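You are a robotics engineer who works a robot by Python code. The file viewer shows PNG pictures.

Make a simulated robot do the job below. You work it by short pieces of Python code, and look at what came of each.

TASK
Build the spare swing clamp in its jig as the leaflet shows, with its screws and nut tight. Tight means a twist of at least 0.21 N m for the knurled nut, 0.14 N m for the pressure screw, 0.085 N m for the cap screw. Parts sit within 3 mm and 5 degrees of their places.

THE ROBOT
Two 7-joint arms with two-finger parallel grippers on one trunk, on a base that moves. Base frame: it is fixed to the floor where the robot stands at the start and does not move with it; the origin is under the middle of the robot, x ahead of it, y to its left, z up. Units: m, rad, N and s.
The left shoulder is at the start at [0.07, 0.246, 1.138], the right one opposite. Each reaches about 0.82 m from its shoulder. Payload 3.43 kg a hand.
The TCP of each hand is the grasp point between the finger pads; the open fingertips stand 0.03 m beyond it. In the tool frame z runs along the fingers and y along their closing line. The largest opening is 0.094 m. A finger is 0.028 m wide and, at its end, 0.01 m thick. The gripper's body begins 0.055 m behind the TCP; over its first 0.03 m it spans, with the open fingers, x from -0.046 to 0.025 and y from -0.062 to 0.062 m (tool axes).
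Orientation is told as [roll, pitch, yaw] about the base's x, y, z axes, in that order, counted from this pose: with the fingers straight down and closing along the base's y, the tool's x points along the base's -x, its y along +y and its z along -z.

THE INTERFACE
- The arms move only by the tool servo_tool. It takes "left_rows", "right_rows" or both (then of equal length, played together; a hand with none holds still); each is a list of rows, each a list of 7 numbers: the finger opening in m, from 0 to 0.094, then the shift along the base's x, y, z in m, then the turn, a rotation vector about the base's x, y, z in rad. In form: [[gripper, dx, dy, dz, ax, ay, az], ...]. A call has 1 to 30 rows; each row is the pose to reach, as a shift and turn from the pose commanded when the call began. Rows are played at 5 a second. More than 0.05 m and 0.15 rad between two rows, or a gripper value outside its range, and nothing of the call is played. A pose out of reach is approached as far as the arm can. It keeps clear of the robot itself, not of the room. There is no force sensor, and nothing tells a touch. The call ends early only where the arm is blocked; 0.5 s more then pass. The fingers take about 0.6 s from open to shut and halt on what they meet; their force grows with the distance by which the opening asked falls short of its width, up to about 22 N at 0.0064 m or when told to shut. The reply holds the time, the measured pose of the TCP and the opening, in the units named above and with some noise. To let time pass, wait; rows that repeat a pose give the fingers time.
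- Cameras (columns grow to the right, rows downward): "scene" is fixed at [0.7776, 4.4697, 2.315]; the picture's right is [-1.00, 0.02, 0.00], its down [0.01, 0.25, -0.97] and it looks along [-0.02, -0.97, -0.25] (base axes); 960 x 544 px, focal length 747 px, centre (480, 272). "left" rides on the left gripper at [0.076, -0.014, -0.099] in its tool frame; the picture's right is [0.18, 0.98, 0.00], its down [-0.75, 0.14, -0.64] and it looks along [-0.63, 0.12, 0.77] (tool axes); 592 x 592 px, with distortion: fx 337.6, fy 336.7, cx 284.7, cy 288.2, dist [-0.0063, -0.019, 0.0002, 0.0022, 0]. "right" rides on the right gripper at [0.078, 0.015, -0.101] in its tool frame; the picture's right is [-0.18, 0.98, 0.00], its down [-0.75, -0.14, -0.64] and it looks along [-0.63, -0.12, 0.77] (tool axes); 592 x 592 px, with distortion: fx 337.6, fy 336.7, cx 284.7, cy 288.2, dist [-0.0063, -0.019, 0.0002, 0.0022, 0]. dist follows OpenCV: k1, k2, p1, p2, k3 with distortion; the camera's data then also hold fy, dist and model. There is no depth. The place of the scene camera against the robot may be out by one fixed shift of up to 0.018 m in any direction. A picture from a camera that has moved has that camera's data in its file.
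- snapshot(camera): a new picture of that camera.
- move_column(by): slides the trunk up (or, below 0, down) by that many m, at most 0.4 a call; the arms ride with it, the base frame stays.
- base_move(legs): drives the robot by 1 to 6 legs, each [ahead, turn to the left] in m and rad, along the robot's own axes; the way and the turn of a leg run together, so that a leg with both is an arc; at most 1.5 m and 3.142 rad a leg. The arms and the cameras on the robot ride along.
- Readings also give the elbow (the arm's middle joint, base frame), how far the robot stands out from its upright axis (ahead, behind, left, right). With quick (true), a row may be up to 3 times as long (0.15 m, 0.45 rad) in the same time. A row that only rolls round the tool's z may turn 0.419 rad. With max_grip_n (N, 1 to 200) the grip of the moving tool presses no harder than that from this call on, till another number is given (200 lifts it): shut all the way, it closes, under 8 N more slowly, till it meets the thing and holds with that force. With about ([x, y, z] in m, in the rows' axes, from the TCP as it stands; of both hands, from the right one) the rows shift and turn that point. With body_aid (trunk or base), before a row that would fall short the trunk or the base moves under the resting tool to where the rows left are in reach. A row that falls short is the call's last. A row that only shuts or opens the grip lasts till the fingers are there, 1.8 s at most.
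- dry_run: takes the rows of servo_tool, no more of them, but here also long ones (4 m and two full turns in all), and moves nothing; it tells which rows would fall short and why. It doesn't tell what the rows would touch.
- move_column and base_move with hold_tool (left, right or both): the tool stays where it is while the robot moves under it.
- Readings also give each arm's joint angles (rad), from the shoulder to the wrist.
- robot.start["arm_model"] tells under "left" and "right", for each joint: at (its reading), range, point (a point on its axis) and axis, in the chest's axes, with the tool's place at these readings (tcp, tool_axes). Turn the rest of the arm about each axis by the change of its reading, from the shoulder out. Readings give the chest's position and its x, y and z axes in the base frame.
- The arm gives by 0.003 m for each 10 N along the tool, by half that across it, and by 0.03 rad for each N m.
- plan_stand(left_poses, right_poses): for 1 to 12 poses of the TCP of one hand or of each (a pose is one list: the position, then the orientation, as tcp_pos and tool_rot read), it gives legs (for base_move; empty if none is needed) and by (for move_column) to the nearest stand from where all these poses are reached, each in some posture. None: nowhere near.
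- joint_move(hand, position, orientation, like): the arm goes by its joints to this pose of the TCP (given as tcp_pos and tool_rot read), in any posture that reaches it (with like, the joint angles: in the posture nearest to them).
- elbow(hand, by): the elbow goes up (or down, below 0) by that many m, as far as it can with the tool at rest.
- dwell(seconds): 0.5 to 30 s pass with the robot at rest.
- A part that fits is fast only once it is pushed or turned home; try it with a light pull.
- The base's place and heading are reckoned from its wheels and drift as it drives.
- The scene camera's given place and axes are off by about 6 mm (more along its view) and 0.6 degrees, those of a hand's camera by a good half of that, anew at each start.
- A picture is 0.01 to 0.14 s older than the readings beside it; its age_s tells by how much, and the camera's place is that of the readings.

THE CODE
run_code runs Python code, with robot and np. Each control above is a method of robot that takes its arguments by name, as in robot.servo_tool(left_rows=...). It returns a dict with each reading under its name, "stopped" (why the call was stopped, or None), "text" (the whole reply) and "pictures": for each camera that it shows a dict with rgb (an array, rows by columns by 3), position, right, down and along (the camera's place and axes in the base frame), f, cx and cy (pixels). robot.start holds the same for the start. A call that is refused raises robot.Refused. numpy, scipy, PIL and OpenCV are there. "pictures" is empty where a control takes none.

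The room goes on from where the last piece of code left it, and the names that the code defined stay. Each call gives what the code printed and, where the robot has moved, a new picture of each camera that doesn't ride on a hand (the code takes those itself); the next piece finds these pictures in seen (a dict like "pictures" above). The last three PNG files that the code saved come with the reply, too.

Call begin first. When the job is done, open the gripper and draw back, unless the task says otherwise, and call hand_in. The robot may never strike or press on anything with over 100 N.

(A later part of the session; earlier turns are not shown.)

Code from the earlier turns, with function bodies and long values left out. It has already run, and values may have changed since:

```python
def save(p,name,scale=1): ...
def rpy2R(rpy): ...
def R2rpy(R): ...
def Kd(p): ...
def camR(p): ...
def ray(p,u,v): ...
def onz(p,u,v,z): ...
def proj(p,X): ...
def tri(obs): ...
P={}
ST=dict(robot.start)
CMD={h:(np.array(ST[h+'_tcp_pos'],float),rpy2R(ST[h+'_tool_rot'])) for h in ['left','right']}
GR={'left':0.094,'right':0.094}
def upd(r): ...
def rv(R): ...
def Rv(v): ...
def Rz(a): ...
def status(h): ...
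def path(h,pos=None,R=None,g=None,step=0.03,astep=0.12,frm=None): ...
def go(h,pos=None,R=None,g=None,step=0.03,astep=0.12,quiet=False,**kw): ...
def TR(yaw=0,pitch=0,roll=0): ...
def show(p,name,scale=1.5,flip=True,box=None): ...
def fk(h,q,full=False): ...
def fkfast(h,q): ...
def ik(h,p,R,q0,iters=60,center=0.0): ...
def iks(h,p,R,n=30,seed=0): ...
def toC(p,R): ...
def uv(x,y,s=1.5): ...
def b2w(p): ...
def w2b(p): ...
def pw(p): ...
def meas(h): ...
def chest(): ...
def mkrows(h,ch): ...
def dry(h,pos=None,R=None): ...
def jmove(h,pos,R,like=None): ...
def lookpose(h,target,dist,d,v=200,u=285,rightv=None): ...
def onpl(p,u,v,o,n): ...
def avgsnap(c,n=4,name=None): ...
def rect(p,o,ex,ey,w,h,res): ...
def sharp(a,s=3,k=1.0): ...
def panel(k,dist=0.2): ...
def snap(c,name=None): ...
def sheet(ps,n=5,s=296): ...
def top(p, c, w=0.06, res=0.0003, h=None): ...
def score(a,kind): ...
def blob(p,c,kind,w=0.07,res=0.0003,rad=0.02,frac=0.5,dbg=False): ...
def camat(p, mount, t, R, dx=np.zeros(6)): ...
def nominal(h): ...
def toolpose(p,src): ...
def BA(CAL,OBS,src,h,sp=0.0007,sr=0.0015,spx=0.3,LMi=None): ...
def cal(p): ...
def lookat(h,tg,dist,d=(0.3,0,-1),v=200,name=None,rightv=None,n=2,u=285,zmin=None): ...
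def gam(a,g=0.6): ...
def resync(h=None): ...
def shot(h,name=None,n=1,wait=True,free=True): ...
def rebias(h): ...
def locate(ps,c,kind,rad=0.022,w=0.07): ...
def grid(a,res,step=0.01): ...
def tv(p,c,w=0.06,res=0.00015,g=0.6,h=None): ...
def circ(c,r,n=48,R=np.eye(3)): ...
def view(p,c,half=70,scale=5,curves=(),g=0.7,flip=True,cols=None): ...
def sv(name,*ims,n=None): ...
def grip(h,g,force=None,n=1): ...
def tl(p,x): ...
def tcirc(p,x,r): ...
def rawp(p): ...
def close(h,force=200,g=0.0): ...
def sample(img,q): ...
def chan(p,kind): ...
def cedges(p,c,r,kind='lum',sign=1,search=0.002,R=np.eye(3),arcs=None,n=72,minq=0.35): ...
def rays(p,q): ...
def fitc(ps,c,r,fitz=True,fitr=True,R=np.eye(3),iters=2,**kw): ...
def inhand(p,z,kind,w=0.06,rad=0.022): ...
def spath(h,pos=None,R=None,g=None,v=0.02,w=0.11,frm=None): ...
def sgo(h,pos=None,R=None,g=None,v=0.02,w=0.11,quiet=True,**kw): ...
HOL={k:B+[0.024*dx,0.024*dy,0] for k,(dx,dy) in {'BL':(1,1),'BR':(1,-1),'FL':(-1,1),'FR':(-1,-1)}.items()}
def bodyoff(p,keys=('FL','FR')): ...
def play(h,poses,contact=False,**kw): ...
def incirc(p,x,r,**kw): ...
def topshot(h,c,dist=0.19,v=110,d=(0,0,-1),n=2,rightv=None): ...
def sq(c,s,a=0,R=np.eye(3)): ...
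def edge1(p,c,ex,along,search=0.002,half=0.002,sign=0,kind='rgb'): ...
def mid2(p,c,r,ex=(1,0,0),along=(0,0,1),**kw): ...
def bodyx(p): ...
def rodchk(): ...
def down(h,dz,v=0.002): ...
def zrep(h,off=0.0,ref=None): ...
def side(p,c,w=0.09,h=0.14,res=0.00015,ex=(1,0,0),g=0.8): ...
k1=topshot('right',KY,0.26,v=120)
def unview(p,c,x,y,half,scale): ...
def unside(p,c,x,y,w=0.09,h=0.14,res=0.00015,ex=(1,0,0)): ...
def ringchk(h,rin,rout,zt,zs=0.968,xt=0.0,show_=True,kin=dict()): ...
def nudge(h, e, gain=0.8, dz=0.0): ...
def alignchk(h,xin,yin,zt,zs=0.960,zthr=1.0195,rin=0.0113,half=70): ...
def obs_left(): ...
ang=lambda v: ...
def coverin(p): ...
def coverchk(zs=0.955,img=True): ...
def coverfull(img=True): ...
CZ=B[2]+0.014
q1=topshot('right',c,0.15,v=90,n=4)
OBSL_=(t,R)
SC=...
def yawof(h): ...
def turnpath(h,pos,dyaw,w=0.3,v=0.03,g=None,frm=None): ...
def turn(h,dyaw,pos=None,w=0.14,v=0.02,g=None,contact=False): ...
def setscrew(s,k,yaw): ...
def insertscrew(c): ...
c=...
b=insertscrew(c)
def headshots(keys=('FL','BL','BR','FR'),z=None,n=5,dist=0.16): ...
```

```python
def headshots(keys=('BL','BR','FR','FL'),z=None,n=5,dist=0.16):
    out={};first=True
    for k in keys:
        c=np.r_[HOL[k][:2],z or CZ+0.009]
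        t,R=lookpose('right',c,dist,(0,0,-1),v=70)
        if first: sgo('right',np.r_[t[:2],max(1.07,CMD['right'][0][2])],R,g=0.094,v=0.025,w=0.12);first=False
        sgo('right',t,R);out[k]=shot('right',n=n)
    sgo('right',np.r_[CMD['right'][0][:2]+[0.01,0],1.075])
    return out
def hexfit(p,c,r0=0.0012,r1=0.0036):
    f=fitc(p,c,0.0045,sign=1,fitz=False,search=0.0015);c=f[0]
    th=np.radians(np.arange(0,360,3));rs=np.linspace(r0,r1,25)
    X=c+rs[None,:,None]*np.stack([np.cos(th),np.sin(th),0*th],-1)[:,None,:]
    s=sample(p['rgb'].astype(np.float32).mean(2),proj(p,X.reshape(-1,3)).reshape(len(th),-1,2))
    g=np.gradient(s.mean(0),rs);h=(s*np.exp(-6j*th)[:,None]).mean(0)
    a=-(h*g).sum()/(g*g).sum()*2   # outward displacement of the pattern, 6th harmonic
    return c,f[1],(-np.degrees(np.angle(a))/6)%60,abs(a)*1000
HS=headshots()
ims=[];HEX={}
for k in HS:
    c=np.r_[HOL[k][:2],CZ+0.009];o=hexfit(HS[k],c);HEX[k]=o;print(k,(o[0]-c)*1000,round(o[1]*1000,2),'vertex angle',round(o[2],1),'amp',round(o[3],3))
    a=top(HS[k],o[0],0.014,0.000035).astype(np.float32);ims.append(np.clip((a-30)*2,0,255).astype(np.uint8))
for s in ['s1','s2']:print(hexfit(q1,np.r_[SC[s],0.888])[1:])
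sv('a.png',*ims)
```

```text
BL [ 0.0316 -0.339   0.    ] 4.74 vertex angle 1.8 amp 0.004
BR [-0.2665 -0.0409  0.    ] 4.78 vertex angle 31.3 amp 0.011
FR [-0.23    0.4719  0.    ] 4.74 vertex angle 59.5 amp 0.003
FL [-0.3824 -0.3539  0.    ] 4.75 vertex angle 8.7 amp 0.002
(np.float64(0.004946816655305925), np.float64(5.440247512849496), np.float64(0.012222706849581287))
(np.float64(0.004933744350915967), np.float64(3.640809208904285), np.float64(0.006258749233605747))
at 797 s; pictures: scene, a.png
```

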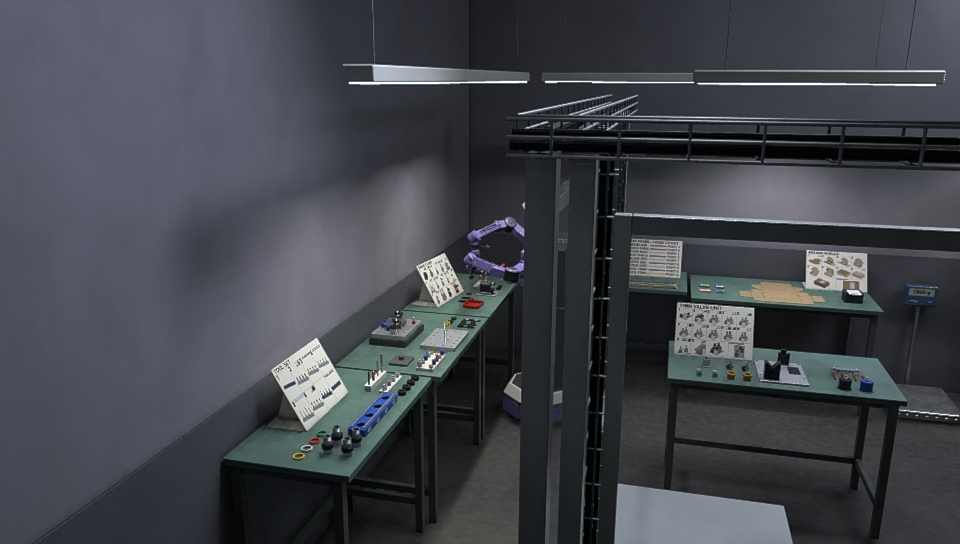

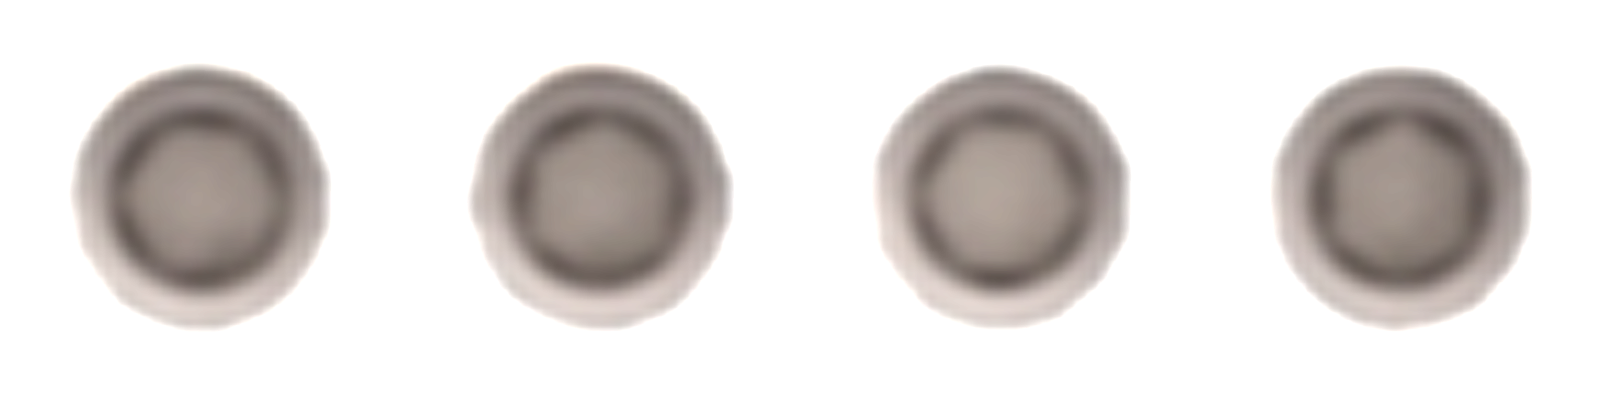

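```python
HEXA={'FR':26.,'BR':56.,'BL':26.,'FL':56.}
KY=np.array([0.4610,-0.3766,0.983])
print(dry('right',KY+[0,0,0.009],TR(90)))
sgo('right',[0.52,-0.25,1.09],TR(45),g=0.04,v=0.03,w=0.14);sgo('right',KY+[0,0,0.08],TR(90),v=0.03,w=0.14);shot('right')
sgo('right',KY+[0,0,0.042],v=0.01);p=shot('right',n=2);status('right')
def box(c,sx,sy): return np.array(c)+np.array([[1,1,0],[1,-1,0],[-1,-1,0],[-1,1,0],[1,1,0]])*[sx/2,sy/2,0]
print(mid2(p,KY-[0,0.02,0.003],0.008,ex=(1,0,0),along=(0,1,0),kind='red',sign=-1),mid2(p,KY+[0,0.02,-0.003],0.008,ex=(1,0,0),along=(0,1,0),kind='red',sign=-1),mid2(k1,KY-[0,0,0.003],0.035,ex=(0,1,0),along=(1,0,0),kind='red',sign=-1))
sv('a.png',view(p,KY,120,3,[box(KY,0.016,0.07)]));sgo('left',*OBSL_)
```

```text
every row is in reach
right pos [ 0.4614 -0.3784  1.0259] rpy [ 0.1  0.1 89.9] open 0.0407 err mm [ 0.4 -1.8  0.9] deg [-0.06  0.11 -0.15] q [ 2.33  1.62  1.07  2.21 -0.64 -2.25 -0.16] stop None
(0.0010968297819181167, 0.01749590987583434) (0.001110403993886971, 0.017883679660268836) (0.00024159683841843522, 0.0718119339337109)
at 806 s; pictures: scene, a.png
```

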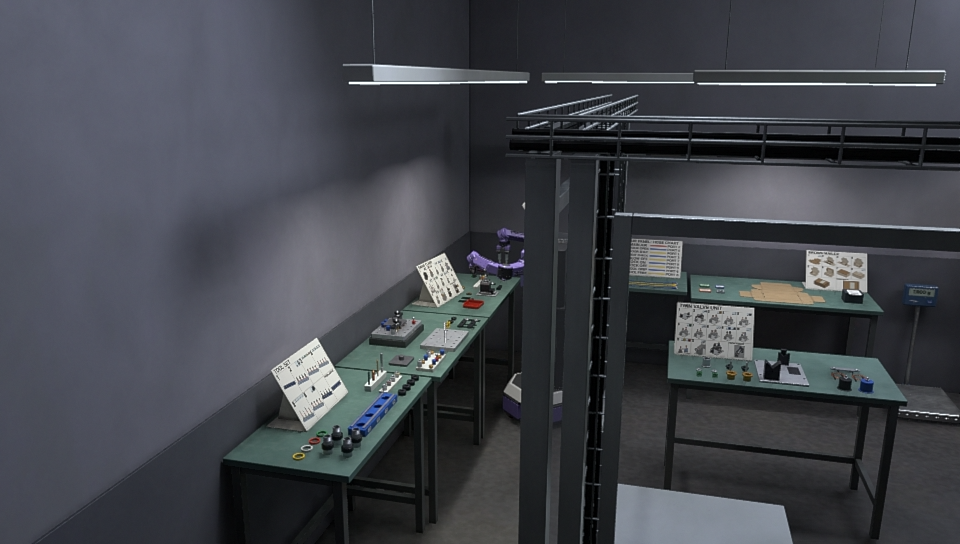

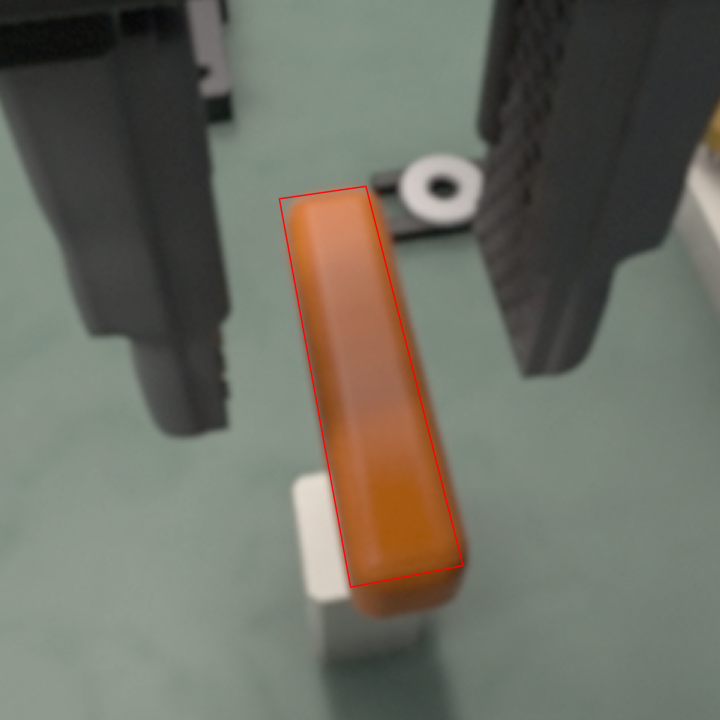

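```python
KG=np.array([0.4615,-0.3764,0.9925])
sgo('right',KG,v=0.008);grip('right',0.024);print(close('right'))
p=shot('right',n=2,free=False);P['keygrip']=p;print(p['tool'][0])
sgo('right',KG+[0,0,0.07],v=0.006);p=shot('right',n=2);print(ST['right_opening'])
show(p,'b.png',1.3)
sgo('right',KG+[0,0,0.15],v=0.015)
sgo('right',[0.46,-0.09,1.12],TR(90),v=0.02);pr=shot('right',n=2);pl=shot('left',n=3,wait=False,free=False);status('right')
t=pr['tool'][0]
sv('a.png',side(pl,t-[0,0,0.07],h=0.16,w=0.07,res=0.0002,ex=(-1,0,0),g=0.7),view(pr,tl(pr,[0,0,0.08]),80,5,[np.array([tl(pr,[0,0,0.03]),tl(pr,[0,0,0.12])])]))
```

```text
0.017
[ 0.4615 -0.3767  0.992 ]
0.017
right pos [ 0.4604 -0.09    1.1182] rpy [-0.1 -0.1 89.9] open 0.017 err mm [ 0.4  0.  -1.8] deg [ 0.11 -0.06 -0.09] q [ 2.26  0.67  1.39  2.05 -0.37 -1.9   0.35] stop None
at 821 s; pictures: scene, b.png, a.png
```

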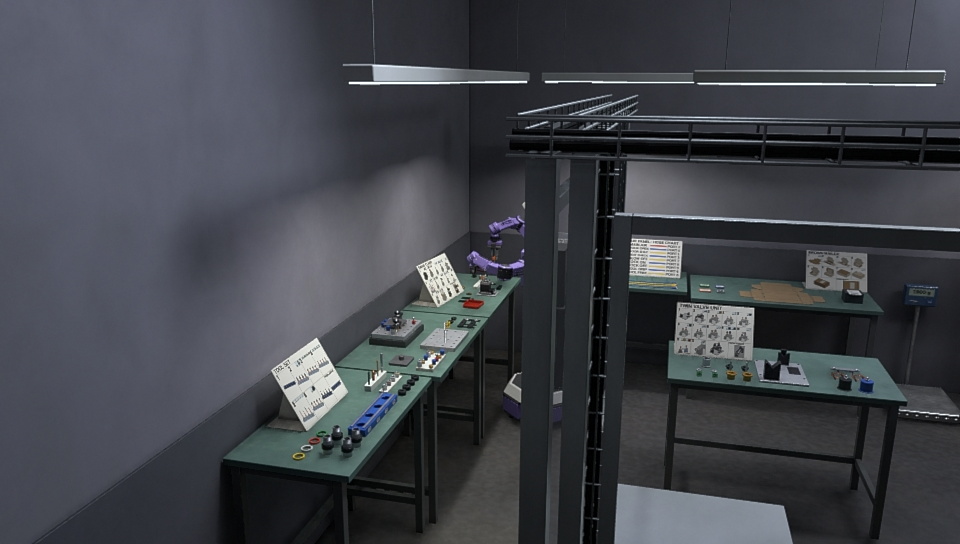

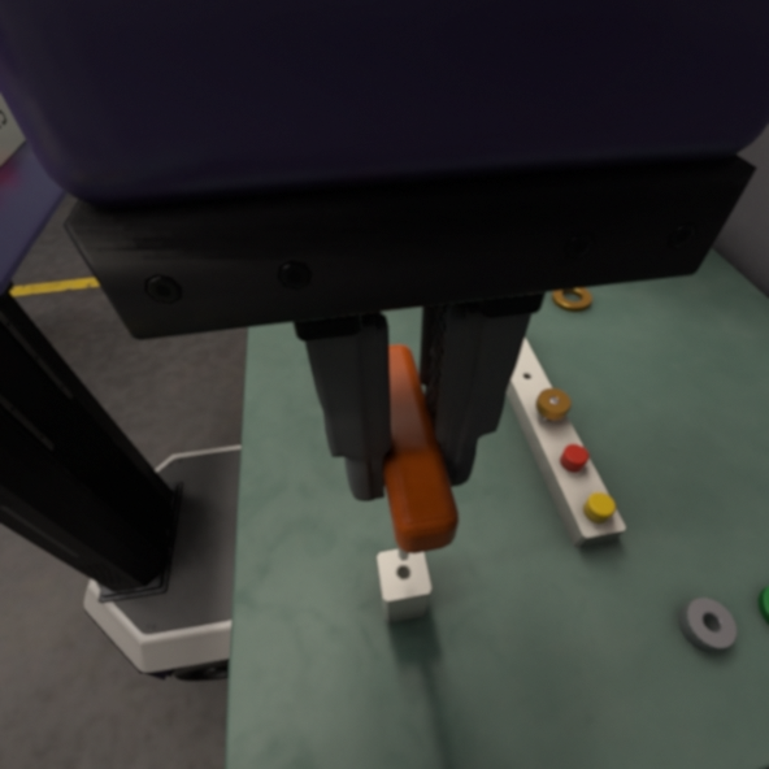

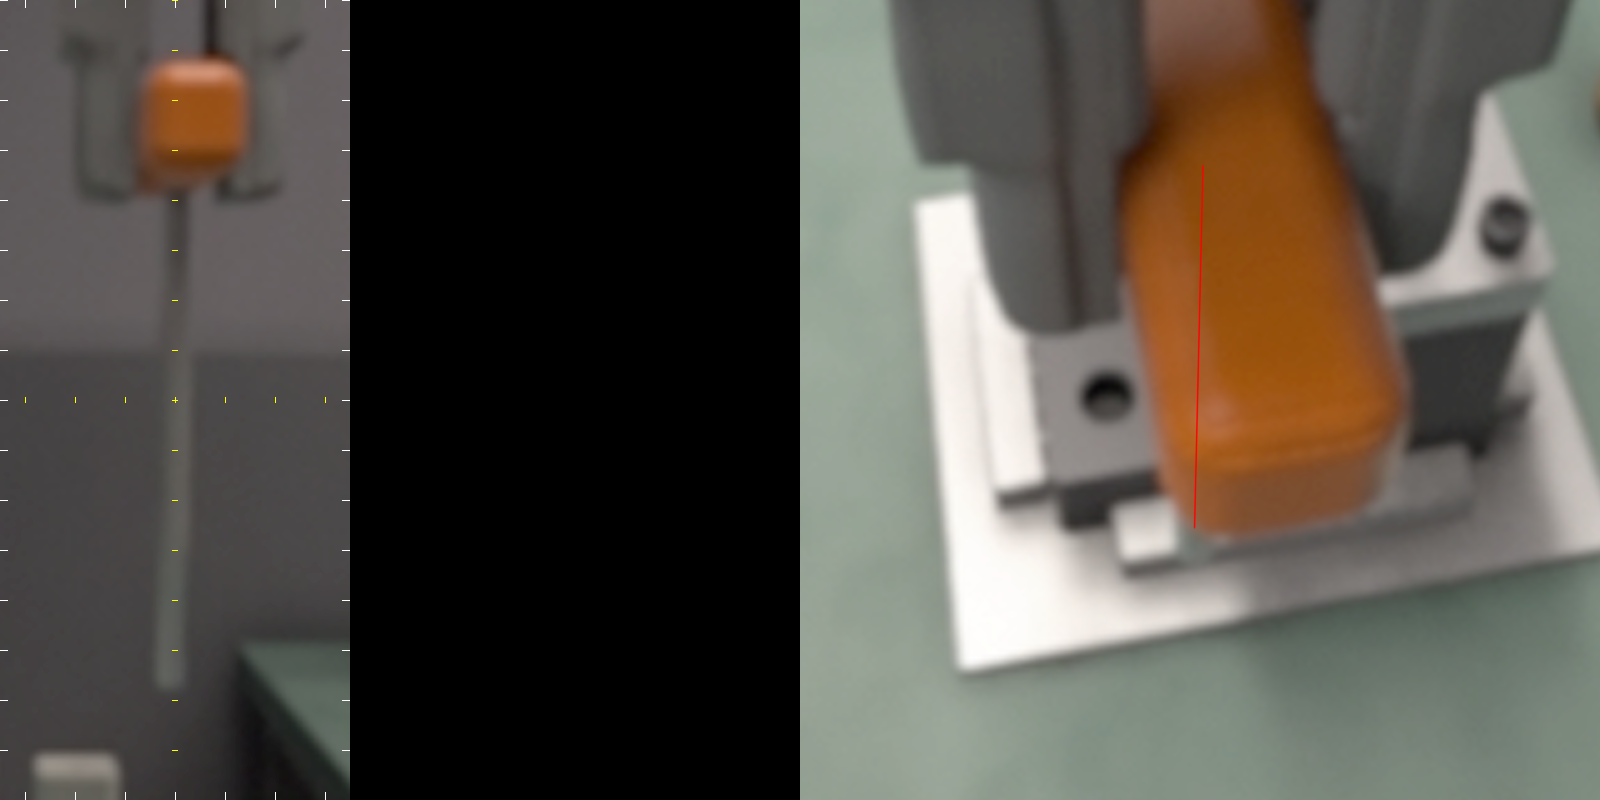

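```python
KP=np.array([0.468,0.0,1.125])
sgo('right',[0.46,-0.09,1.14],v=0.01);sgo('right',KP,v=0.015)
KV=[]
for dy in [90,-90,-90,-60,60,90]:
    turn('right',dy,w=0.2 if False else 0.14);pr=shot('right');pl=shot('left',n=4,wait=False,free=False);KV.append((pr,pl,yawof('right')));print(round(yawof('right')),ST['right_joint angles'])
sv('a.png',*[side(pl,KP-[0,0,0.075],h=0.13,w=0.03,res=0.00014,ex=(-1,0,0),g=0.7) for pr,pl,y in KV])
```

```text
180 [1.873, 0.349, 1.782, 1.819, -0.398, -2.251, -0.798]
90 [2.25, 0.361, 1.414, 1.822, -0.353, -1.838, 0.393]
0 [2.628, 0.227, 1.047, 1.819, -0.127, -1.531, 1.574]
-60 [2.779, 0.129, 0.902, 1.819, 0.033, -1.442, 2.44]
0 [2.543, 0.271, 1.129, 1.819, -0.195, -1.595, 1.677]
90 [2.155, 0.367, 1.508, 1.817, -0.379, -1.934, 0.489]
at 843 s; pictures: scene, a.png
```

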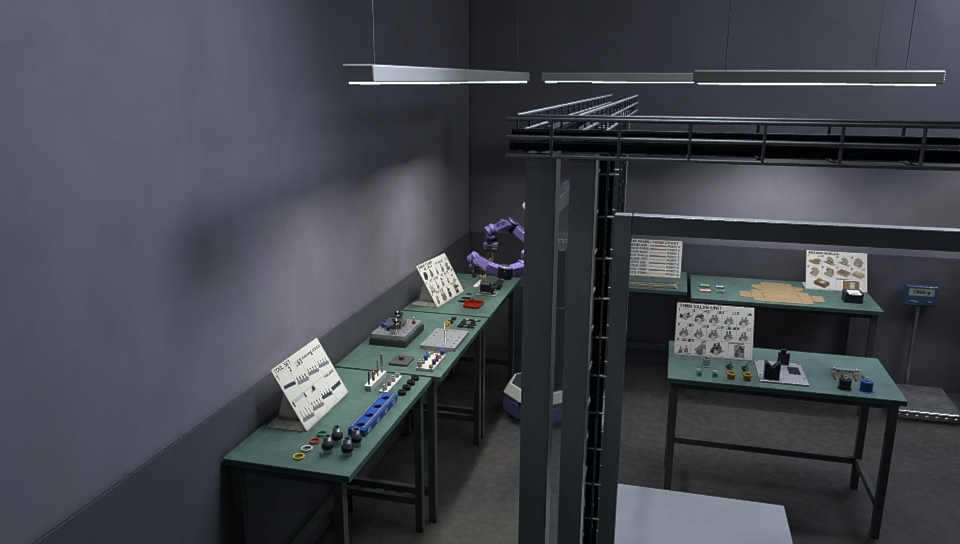

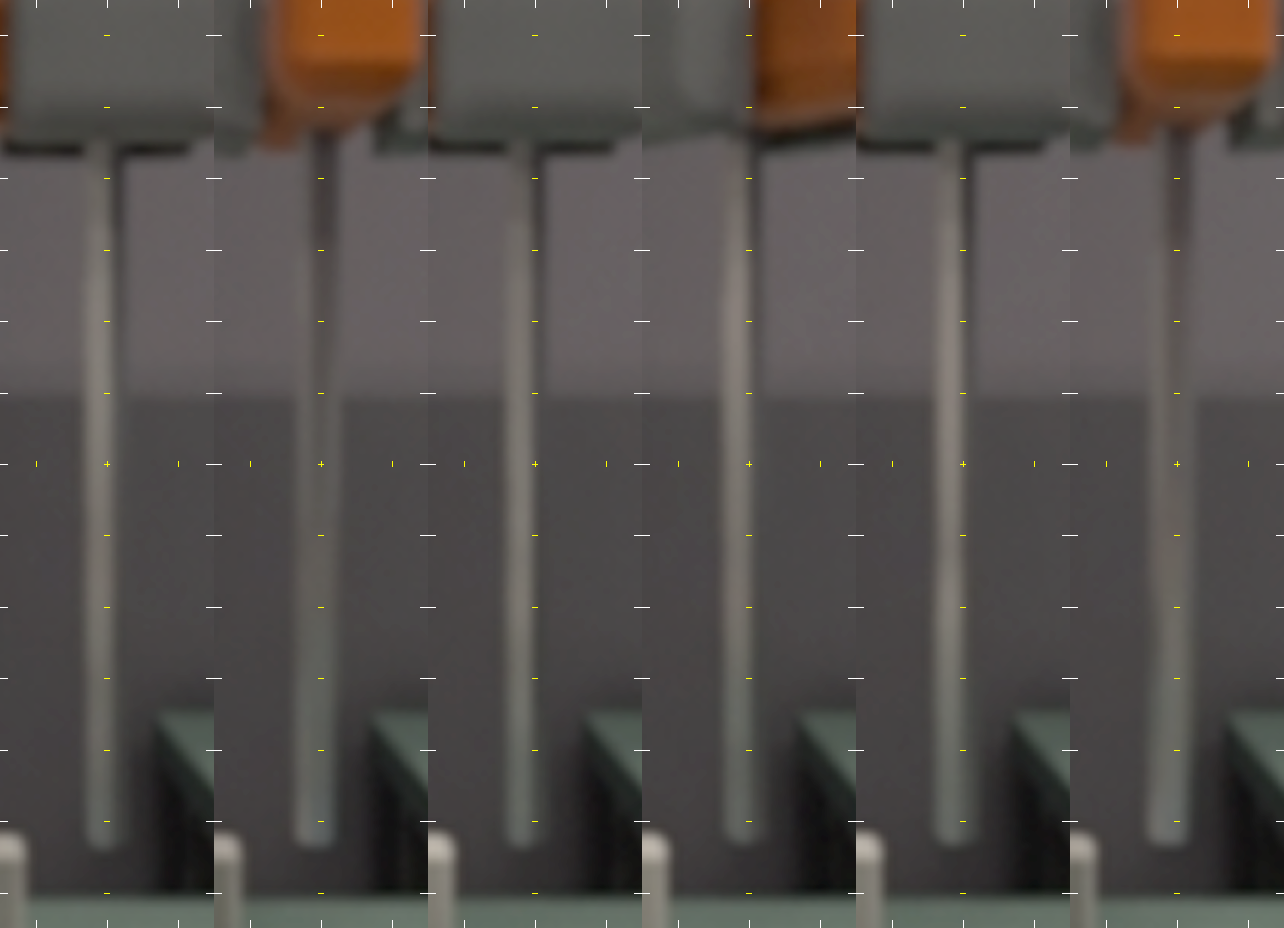

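```python
KO=np.array([-0.00055,0.0,0.1288]);KY_={'yaw':90.0}
def keypose(tip,yaw): R=TR(yaw);return np.array(tip)-R@KO,R
def keytip(): return CMD['right'][0]+CMD['right'][1]@KO
def keyrows(tip,yaw,w=8.0,v=0.003,g=None):
    t0=keytip();y0=KY_['yaw'];g=GR['right'] if g is None else g
    n=int(max(1,np.ceil(abs(yaw-y0)/w-1e-6),np.ceil(np.linalg.norm(np.array(tip)-t0)/v-1e-6)))
    return [(g,*keypose(t0+(np.array(tip)-t0)*k/n,y0+(yaw-y0)*k/n)) for k in range(1,n+1)]
def keymove(tip=None,yaw=None,w=8.0,v=0.003,contact=True):
    tip=keytip() if tip is None else tip;yaw=KY_['yaw'] if yaw is None else yaw
    pp=keyrows(tip,yaw,w,v)
    for i in range(0,len(pp),21):
        r=play('right',pp[i:i+21],contact=contact)
        if r['stopped'] or 'short' in r['text']:
            yy=yawof('right');e=KY_['yaw']+(yaw-KY_['yaw'])*min(1,(i+21)/len(pp));KY_['yaw']=yy+360*round((e-yy)/360);raise RuntimeError('stopped')
    KY_['yaw']=yaw;return r
HZ=CZ+0.009
c=np.r_[HOL['FR'][:2],HZ]
keymove(c+[0,-0.0,0.035],180,v=0.01,contact=False);keymove(None,270,contact=False);status('right')
print(dry('right',*keypose(keytip(),300)))
shot('right');rebias('right')
keymove(c+[0,0,0.003],v=0.005,contact=False)
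def keylook(k,n=3,name='a.png',res=0.00005):
    c=np.r_[HOL[k][:2],CZ]
    pr=shot('right',n=n,free=False);pl=shot('left',n=n,wait=False,free=False)
    print('tip-hole meas',((tl(pr,KO)-c)*1000).round(1),'cmd',((keytip()-c)*1000).round(1),'yaw',round(KY_['yaw'],1),'open',ST['right_opening'])
    ims=[side(pl,c+[0,0,0.008],h=0.03,w=0.03,res=res,ex=(-1,0,0),g=0.6),view(pr,c+[0,0,0.009],30,10,[circ(tl(pr,KO),0.0027,24)])]
    if name:sv(name,*ims)
    return pr,pl,ims
pr,pl,_=keylook('FR')
```

```text
right pos [ 0.4818 -0.0305  1.1212] rpy [ -0.3   0.1 -90.2] open 0.017 err mm [ 1.1 -0.4 -1.1] deg [ 0.12  0.34 -0.17] q [ 1.71  0.41  1.92  1.86 -0.36 -2.46 -2.25] stop None
every row is in reach
rebias right [ 0.5 -0.1 -0.4  0.5  0.5  1.3] 12 [0.5 0.5 0.5 2.3 2.2 2.7]
tip-hole meas [-1.4 -0.4 11.8] cmd [ 0.  0. 12.] yaw 270 open 0.017
at 852 s; pictures: scene, a.png
```

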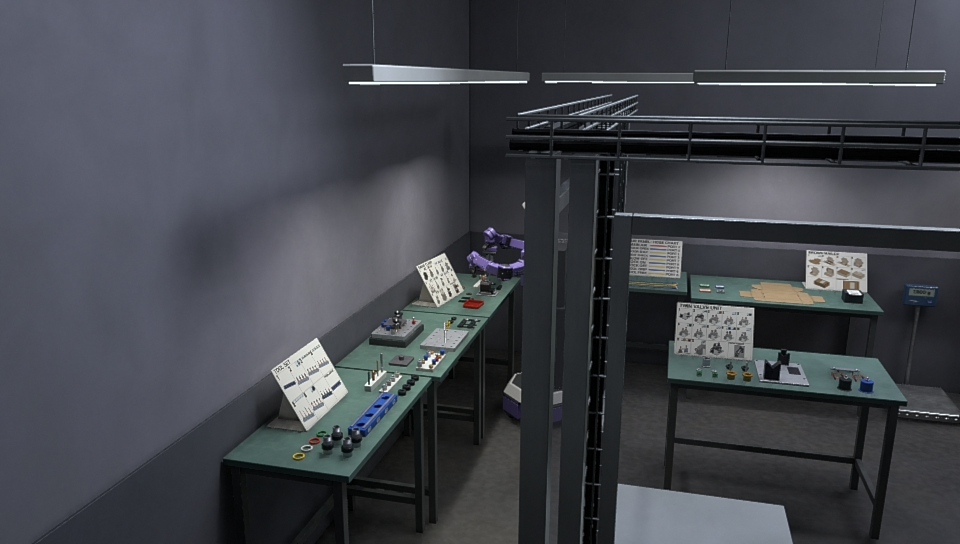

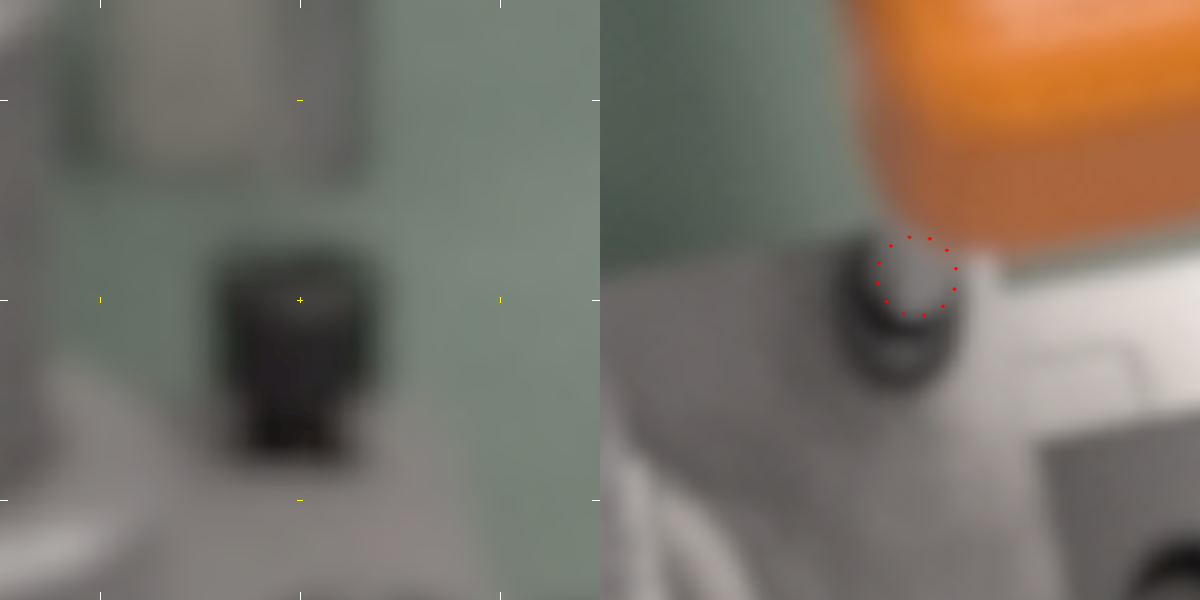

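```python
def headseen(p,k,gap):
    """head centre (xy) as seen from the right hand camera; gap = head underside above the cover"""
    c=np.r_[HOL[k][:2],CZ+gap];d=p['position']-c;d[2]=0;d/=np.linalg.norm(d);l=np.cross([0,0,1],d)
    a0=np.degrees(np.arctan2(d[1],d[0]))
    f=fitc(p,c+[0,0,0.0004],0.0044,sign=1,fitz=False,fitr=False,arcs=[(a0-85,a0+85)],search=0.002,n=96)
    return f[0],f[2]
def keyerr(k,gap,n=2,img=False):
    p=shot('right',n=n,free=False);c,q=headseen(p,k,gap);e=(tl(p,KO)-c)[:2]
    print('  key err',(e*1000).round(2),'q',q,'head-model',((c[:2]-HOL[k][:2])*1000).round(2),'cmd',((keytip()[:2]-HOL[k][:2])*1000).round(2),'tip above head',round((tl(p,KO)[2]-CZ-gap-0.005)*1000,1))
    return e,p,view(p,c,25,10,[circ(tl(p,KO),0.0027,24),circ(c,0.0044,24)])
def keyalign(k,gap,tol=0.0003,its=5,h=0.002):
    ims=[]
    for i in range(its):
        e,p,im=keyerr(k,gap);ims.append(im)
        if np.linalg.norm(e)<tol or i==its-1:break
        t=keytip()-np.r_[e*0.8,0];t[2]=CZ+gap+0.005+h
        play('right',[(GR['right'],*keypose(t+[0,0,dz],KY_['yaw'])) for dz in (0.004,0.006,0.004,0.002,0.0)])
    return e,ims
e,ims=keyalign('FR',0.004)
pr,pl,im2=keylook('FR',name=None);sv('a.png',*ims[-2:],im2[0])
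```

```text
key err [-1.34 -0.74] q 0.089 head-model [-0.02  0.33] cmd [0. 0.] tip above head 2.9
  key err [0.27 0.18] q 0.091 head-model [0.7  0.49] cmd [1.08 0.59] tip above head 2.2
  key err [-0.06  0.26] q 0.108 head-model [0.46 0.91] cmd [0.86 0.45] tip above head 2.9
tip-hole meas [ 0.4  1.2 12. ] cmd [ 0.9  0.5 11. ] yaw 270 open 0.017
at 856 s; pictures: scene, a.png
```

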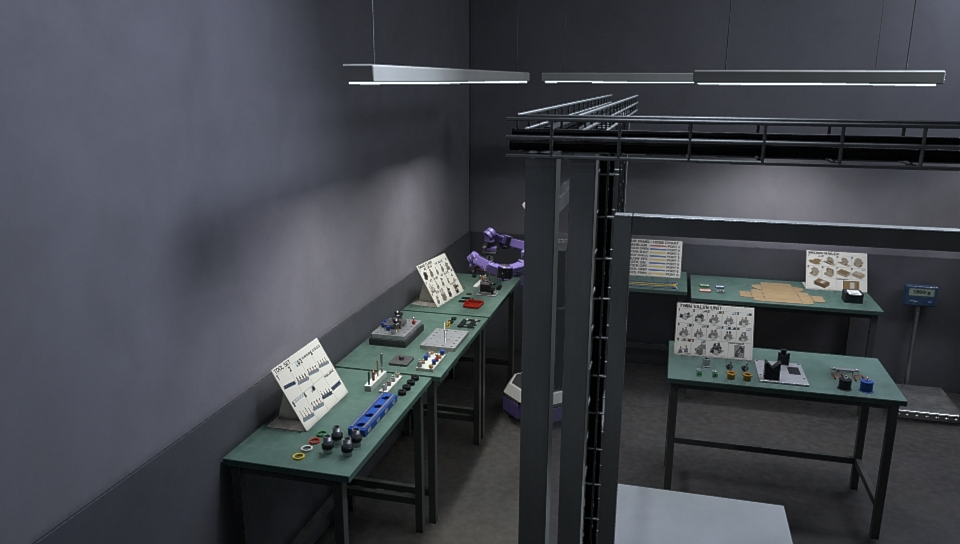

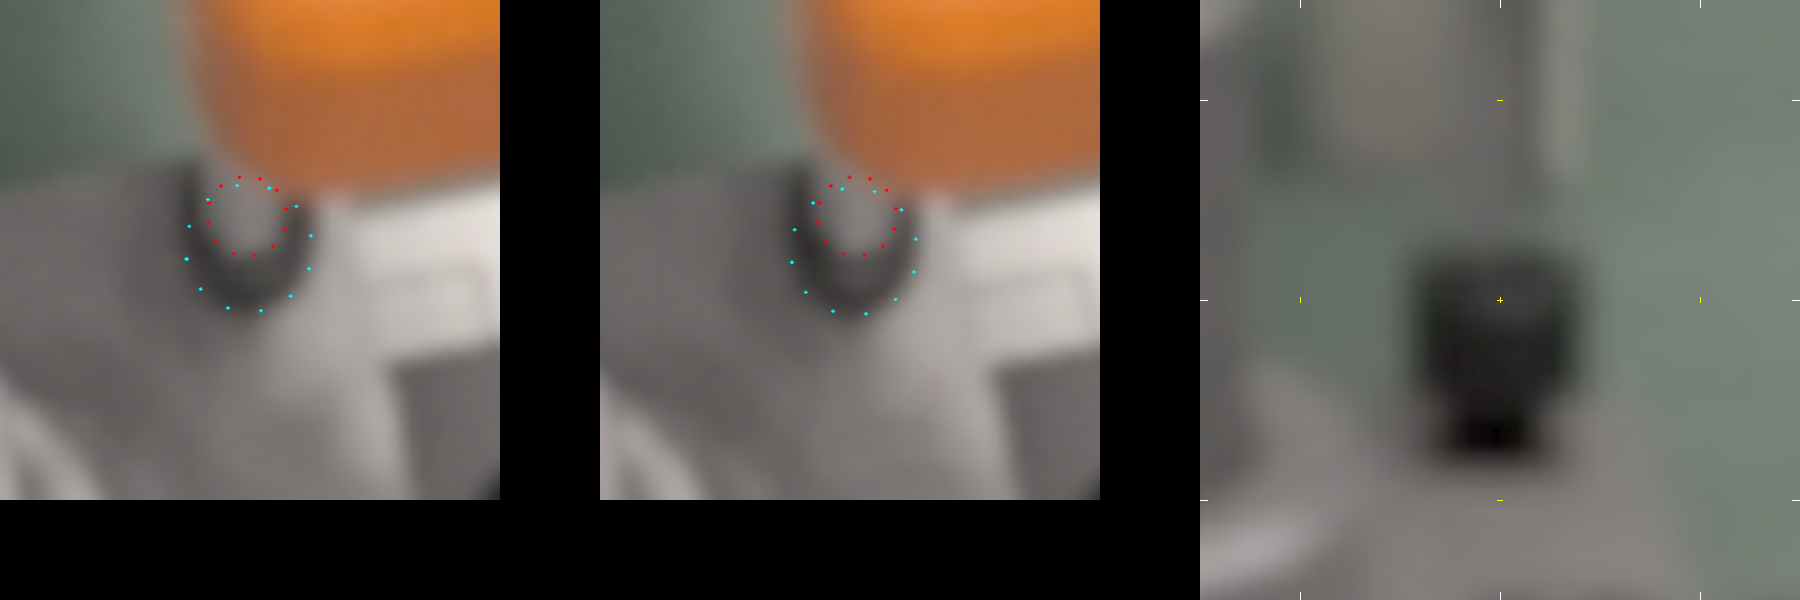

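```python
def keyz(k,gap=None):
    p=shot('right',free=False);t=tl(p,KO)
    print('  yaw',round(KY_['yaw'],1),'tip z meas',round((t[2]-CZ)*1000,1),'cmd',round((keytip()[2]-CZ)*1000,1),'dxy',((t-keytip())[:2]*1000).round(1),'open',ST['right_opening'],'dyaw',round(np.degrees(rv(p['tool'][1]@CMD['right'][1].T)[2]),2));return t[2]-CZ,p
def tipat(z): t=keytip();t[2]=CZ+z;return t
keymove(tipat(0.0095),266,v=0.001);keyz('FR')
keymove(tipat(0.0075),v=0.001);keyz('FR')
keymove(tipat(0.006),v=0.001);z,p=keyz('FR')
pr,pl,_=keylook('FR')
```

```text
yaw 266 tip z meas 10.1 cmd 9.5 dxy [-0.7 -0.1] open 0.017 dyaw 0.11
  yaw 266 tip z meas 7.7 cmd 7.5 dxy [-1.1 -0.9] open 0.017 dyaw 0.18
  yaw 266 tip z meas 5.7 cmd 6.0 dxy [-0.5 -0. ] open 0.017 dyaw 0.14
tip-hole meas [0.4 0.4 5.7] cmd [0.9 0.5 6. ] yaw 266 open 0.017
at 861 s; pictures: scene, a.png
```

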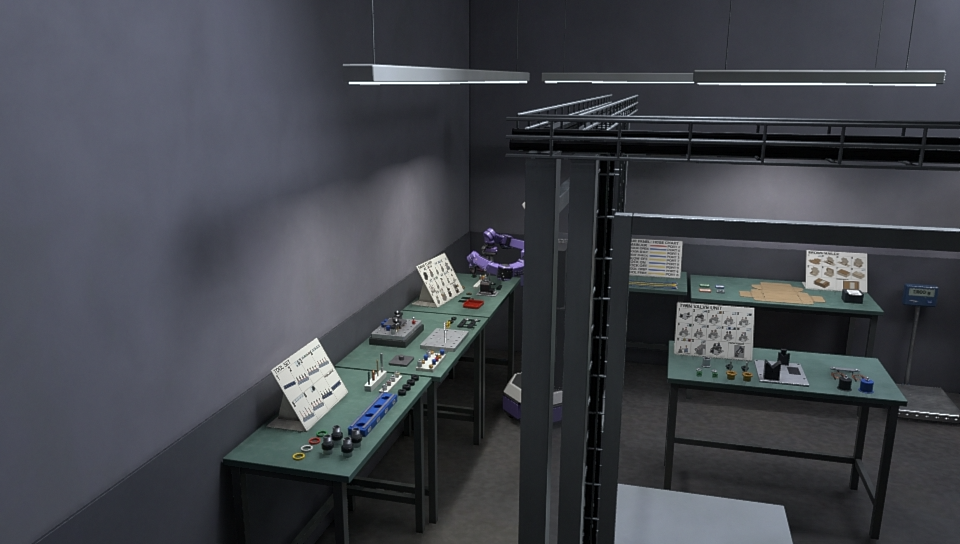

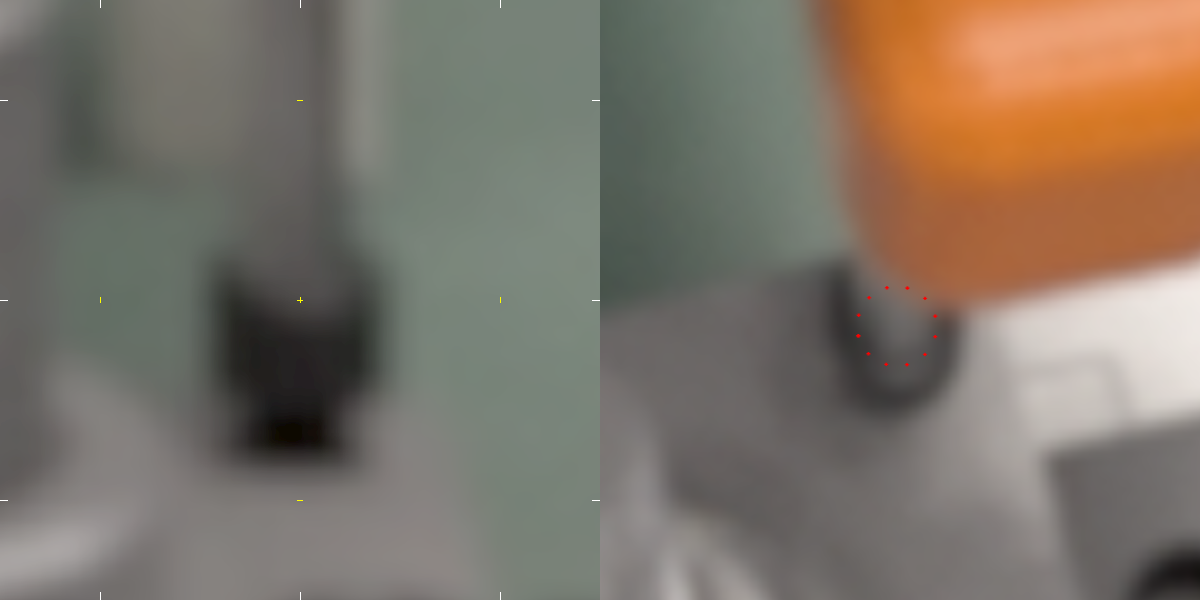

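```python
pl0=pl
keymove(tipat(0.005),v=0.001);keyz('FR')
keymove(tipat(0.004),v=0.001);z,p=keyz('FR')
if z<0.0045: keymove(tipat(0.003),v=0.001);z,p=keyz('FR')
def headz(pl,k,z0):
    """height of the head's silhouette: shift of the dark pattern against a reference picture"""
    c=np.r_[HOL[k][:2],CZ]
    a=rect(pl,c+[0,0,0.005],(-1,0,0),(0,0,-1),0.016,0.02,0.00005).astype(np.float32).mean(2)
    return a
pr,pl,im0=keylook('FR',name=None)
keymove(tipat(keytip()[2]-CZ-0.0002),KY_['yaw']-60);keyz('FR')
keymove(tipat(keytip()[2]-CZ-0.0002),KY_['yaw']-60);keyz('FR')
pr,pl,im1=keylook('FR',name=None);sv('a.png',im0[0],im1[0],im1[1])
```

```text
yaw 266 tip z meas 4.3 cmd 5.0 dxy [-0.9 -0.8] open 0.017 dyaw 0.09
  yaw 266 tip z meas 4.3 cmd 4.0 dxy [-0.9 -0.8] open 0.017 dyaw 0.09
  yaw 266 tip z meas 4.3 cmd 3.0 dxy [-0.9 -0.8] open 0.017 dyaw 0.1
tip-hole meas [-0.1 -0.3  4.3] cmd [0.9 0.5 3. ] yaw 266 open 0.017
  yaw 206 tip z meas 3.7 cmd 2.8 dxy [-1.4 -0.7] open 0.017 dyaw -0.06
  yaw 146 tip z meas 4.4 cmd 2.6 dxy [-0.   0.6] open 0.017 dyaw -0.0
tip-hole meas [0.8 1.1 4.4] cmd [0.9 0.5 2.6] yaw 146 open 0.017
at 870 s; pictures: scene, a.png
```

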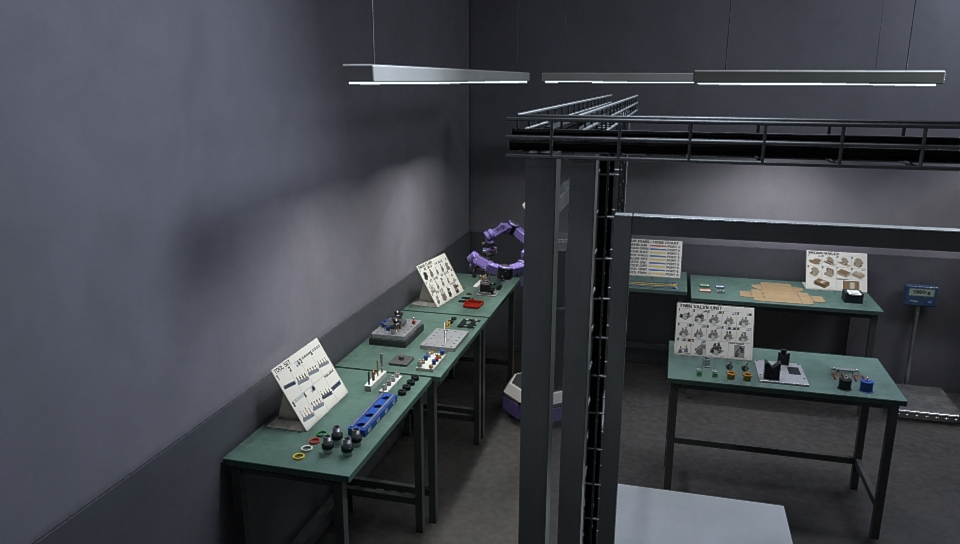

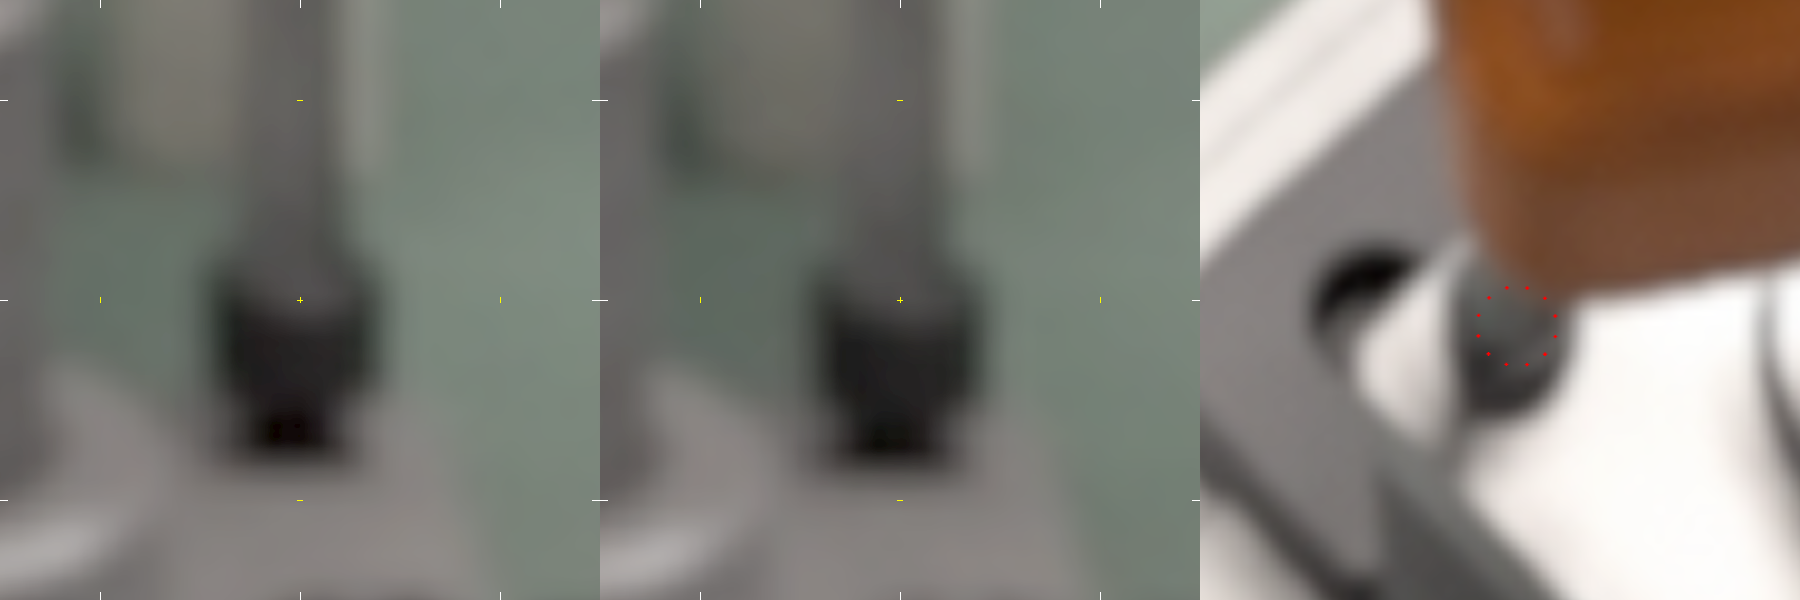

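```python
def headtop(pl,k,g0):
    c=np.r_[HOL[k][:2],CZ]
    xo=mid2(pl,c+[0,0,g0+0.0025],0.0044,half=0.0008,search=0.0015,kind='lum',sign=1)[0]
    tp=np.mean([edge1(pl,c+[xo+s*0.0037,0,g0+0.0055],(0,0,1),(1,0,0),half=0.0002,search=0.002,kind='lum',sign=1) for s in(1,-1)])
    return g0+tp
print([round(headtop(x,'FR',0.004)*1000,2) for x in (pl0,pl)])
print(dry('right',*keypose(keytip(),-34)))
for i in range(4):
    keymove(tipat(keytip()[2]-CZ-0.0001),KY_['yaw']-60);keyz('FR');print(ST['right_joint angles'])
pr,pl,im1=keylook('FR',name=None);sv('a.png',im0[0],im1[0],im1[1]);print(headtop(pl,'FR',0.0035))
```

```text
[np.float64(4.21), np.float64(3.55)]
every row is in reach
  yaw 86 tip z meas 4.8 cmd 2.5 dxy [ 0.1 -0.1] open 0.017 dyaw -0.1
[2.337, 0.419, 1.21, 1.922, -0.429, -1.623, 0.276]
  yaw 26 tip z meas 3.8 cmd 2.4 dxy [-0.5 -0.4] open 0.017 dyaw -0.17
[2.569, 0.305, 0.986, 1.922, -0.279, -1.424, 1.089]
  yaw -34 tip z meas 3.9 cmd 2.3 dxy [-0.5 -0.8] open 0.017 dyaw -0.31
[2.796, 0.12, 0.77, 1.92, -0.014, -1.267, 1.84]
  yaw -94 tip z meas 3.7 cmd 2.2 dxy [-0.5 -0.6] open 0.017 dyaw -0.43
[2.887, 0.016, 0.686, 1.92, 0.138, -1.223, 2.744]
tip-hole meas [ 0.3 -0.2  3.7] cmd [0.9 0.5 2.2] yaw -94 open 0.017
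0.0029221017780467727
at 881 s; pictures: scene, a.png
```

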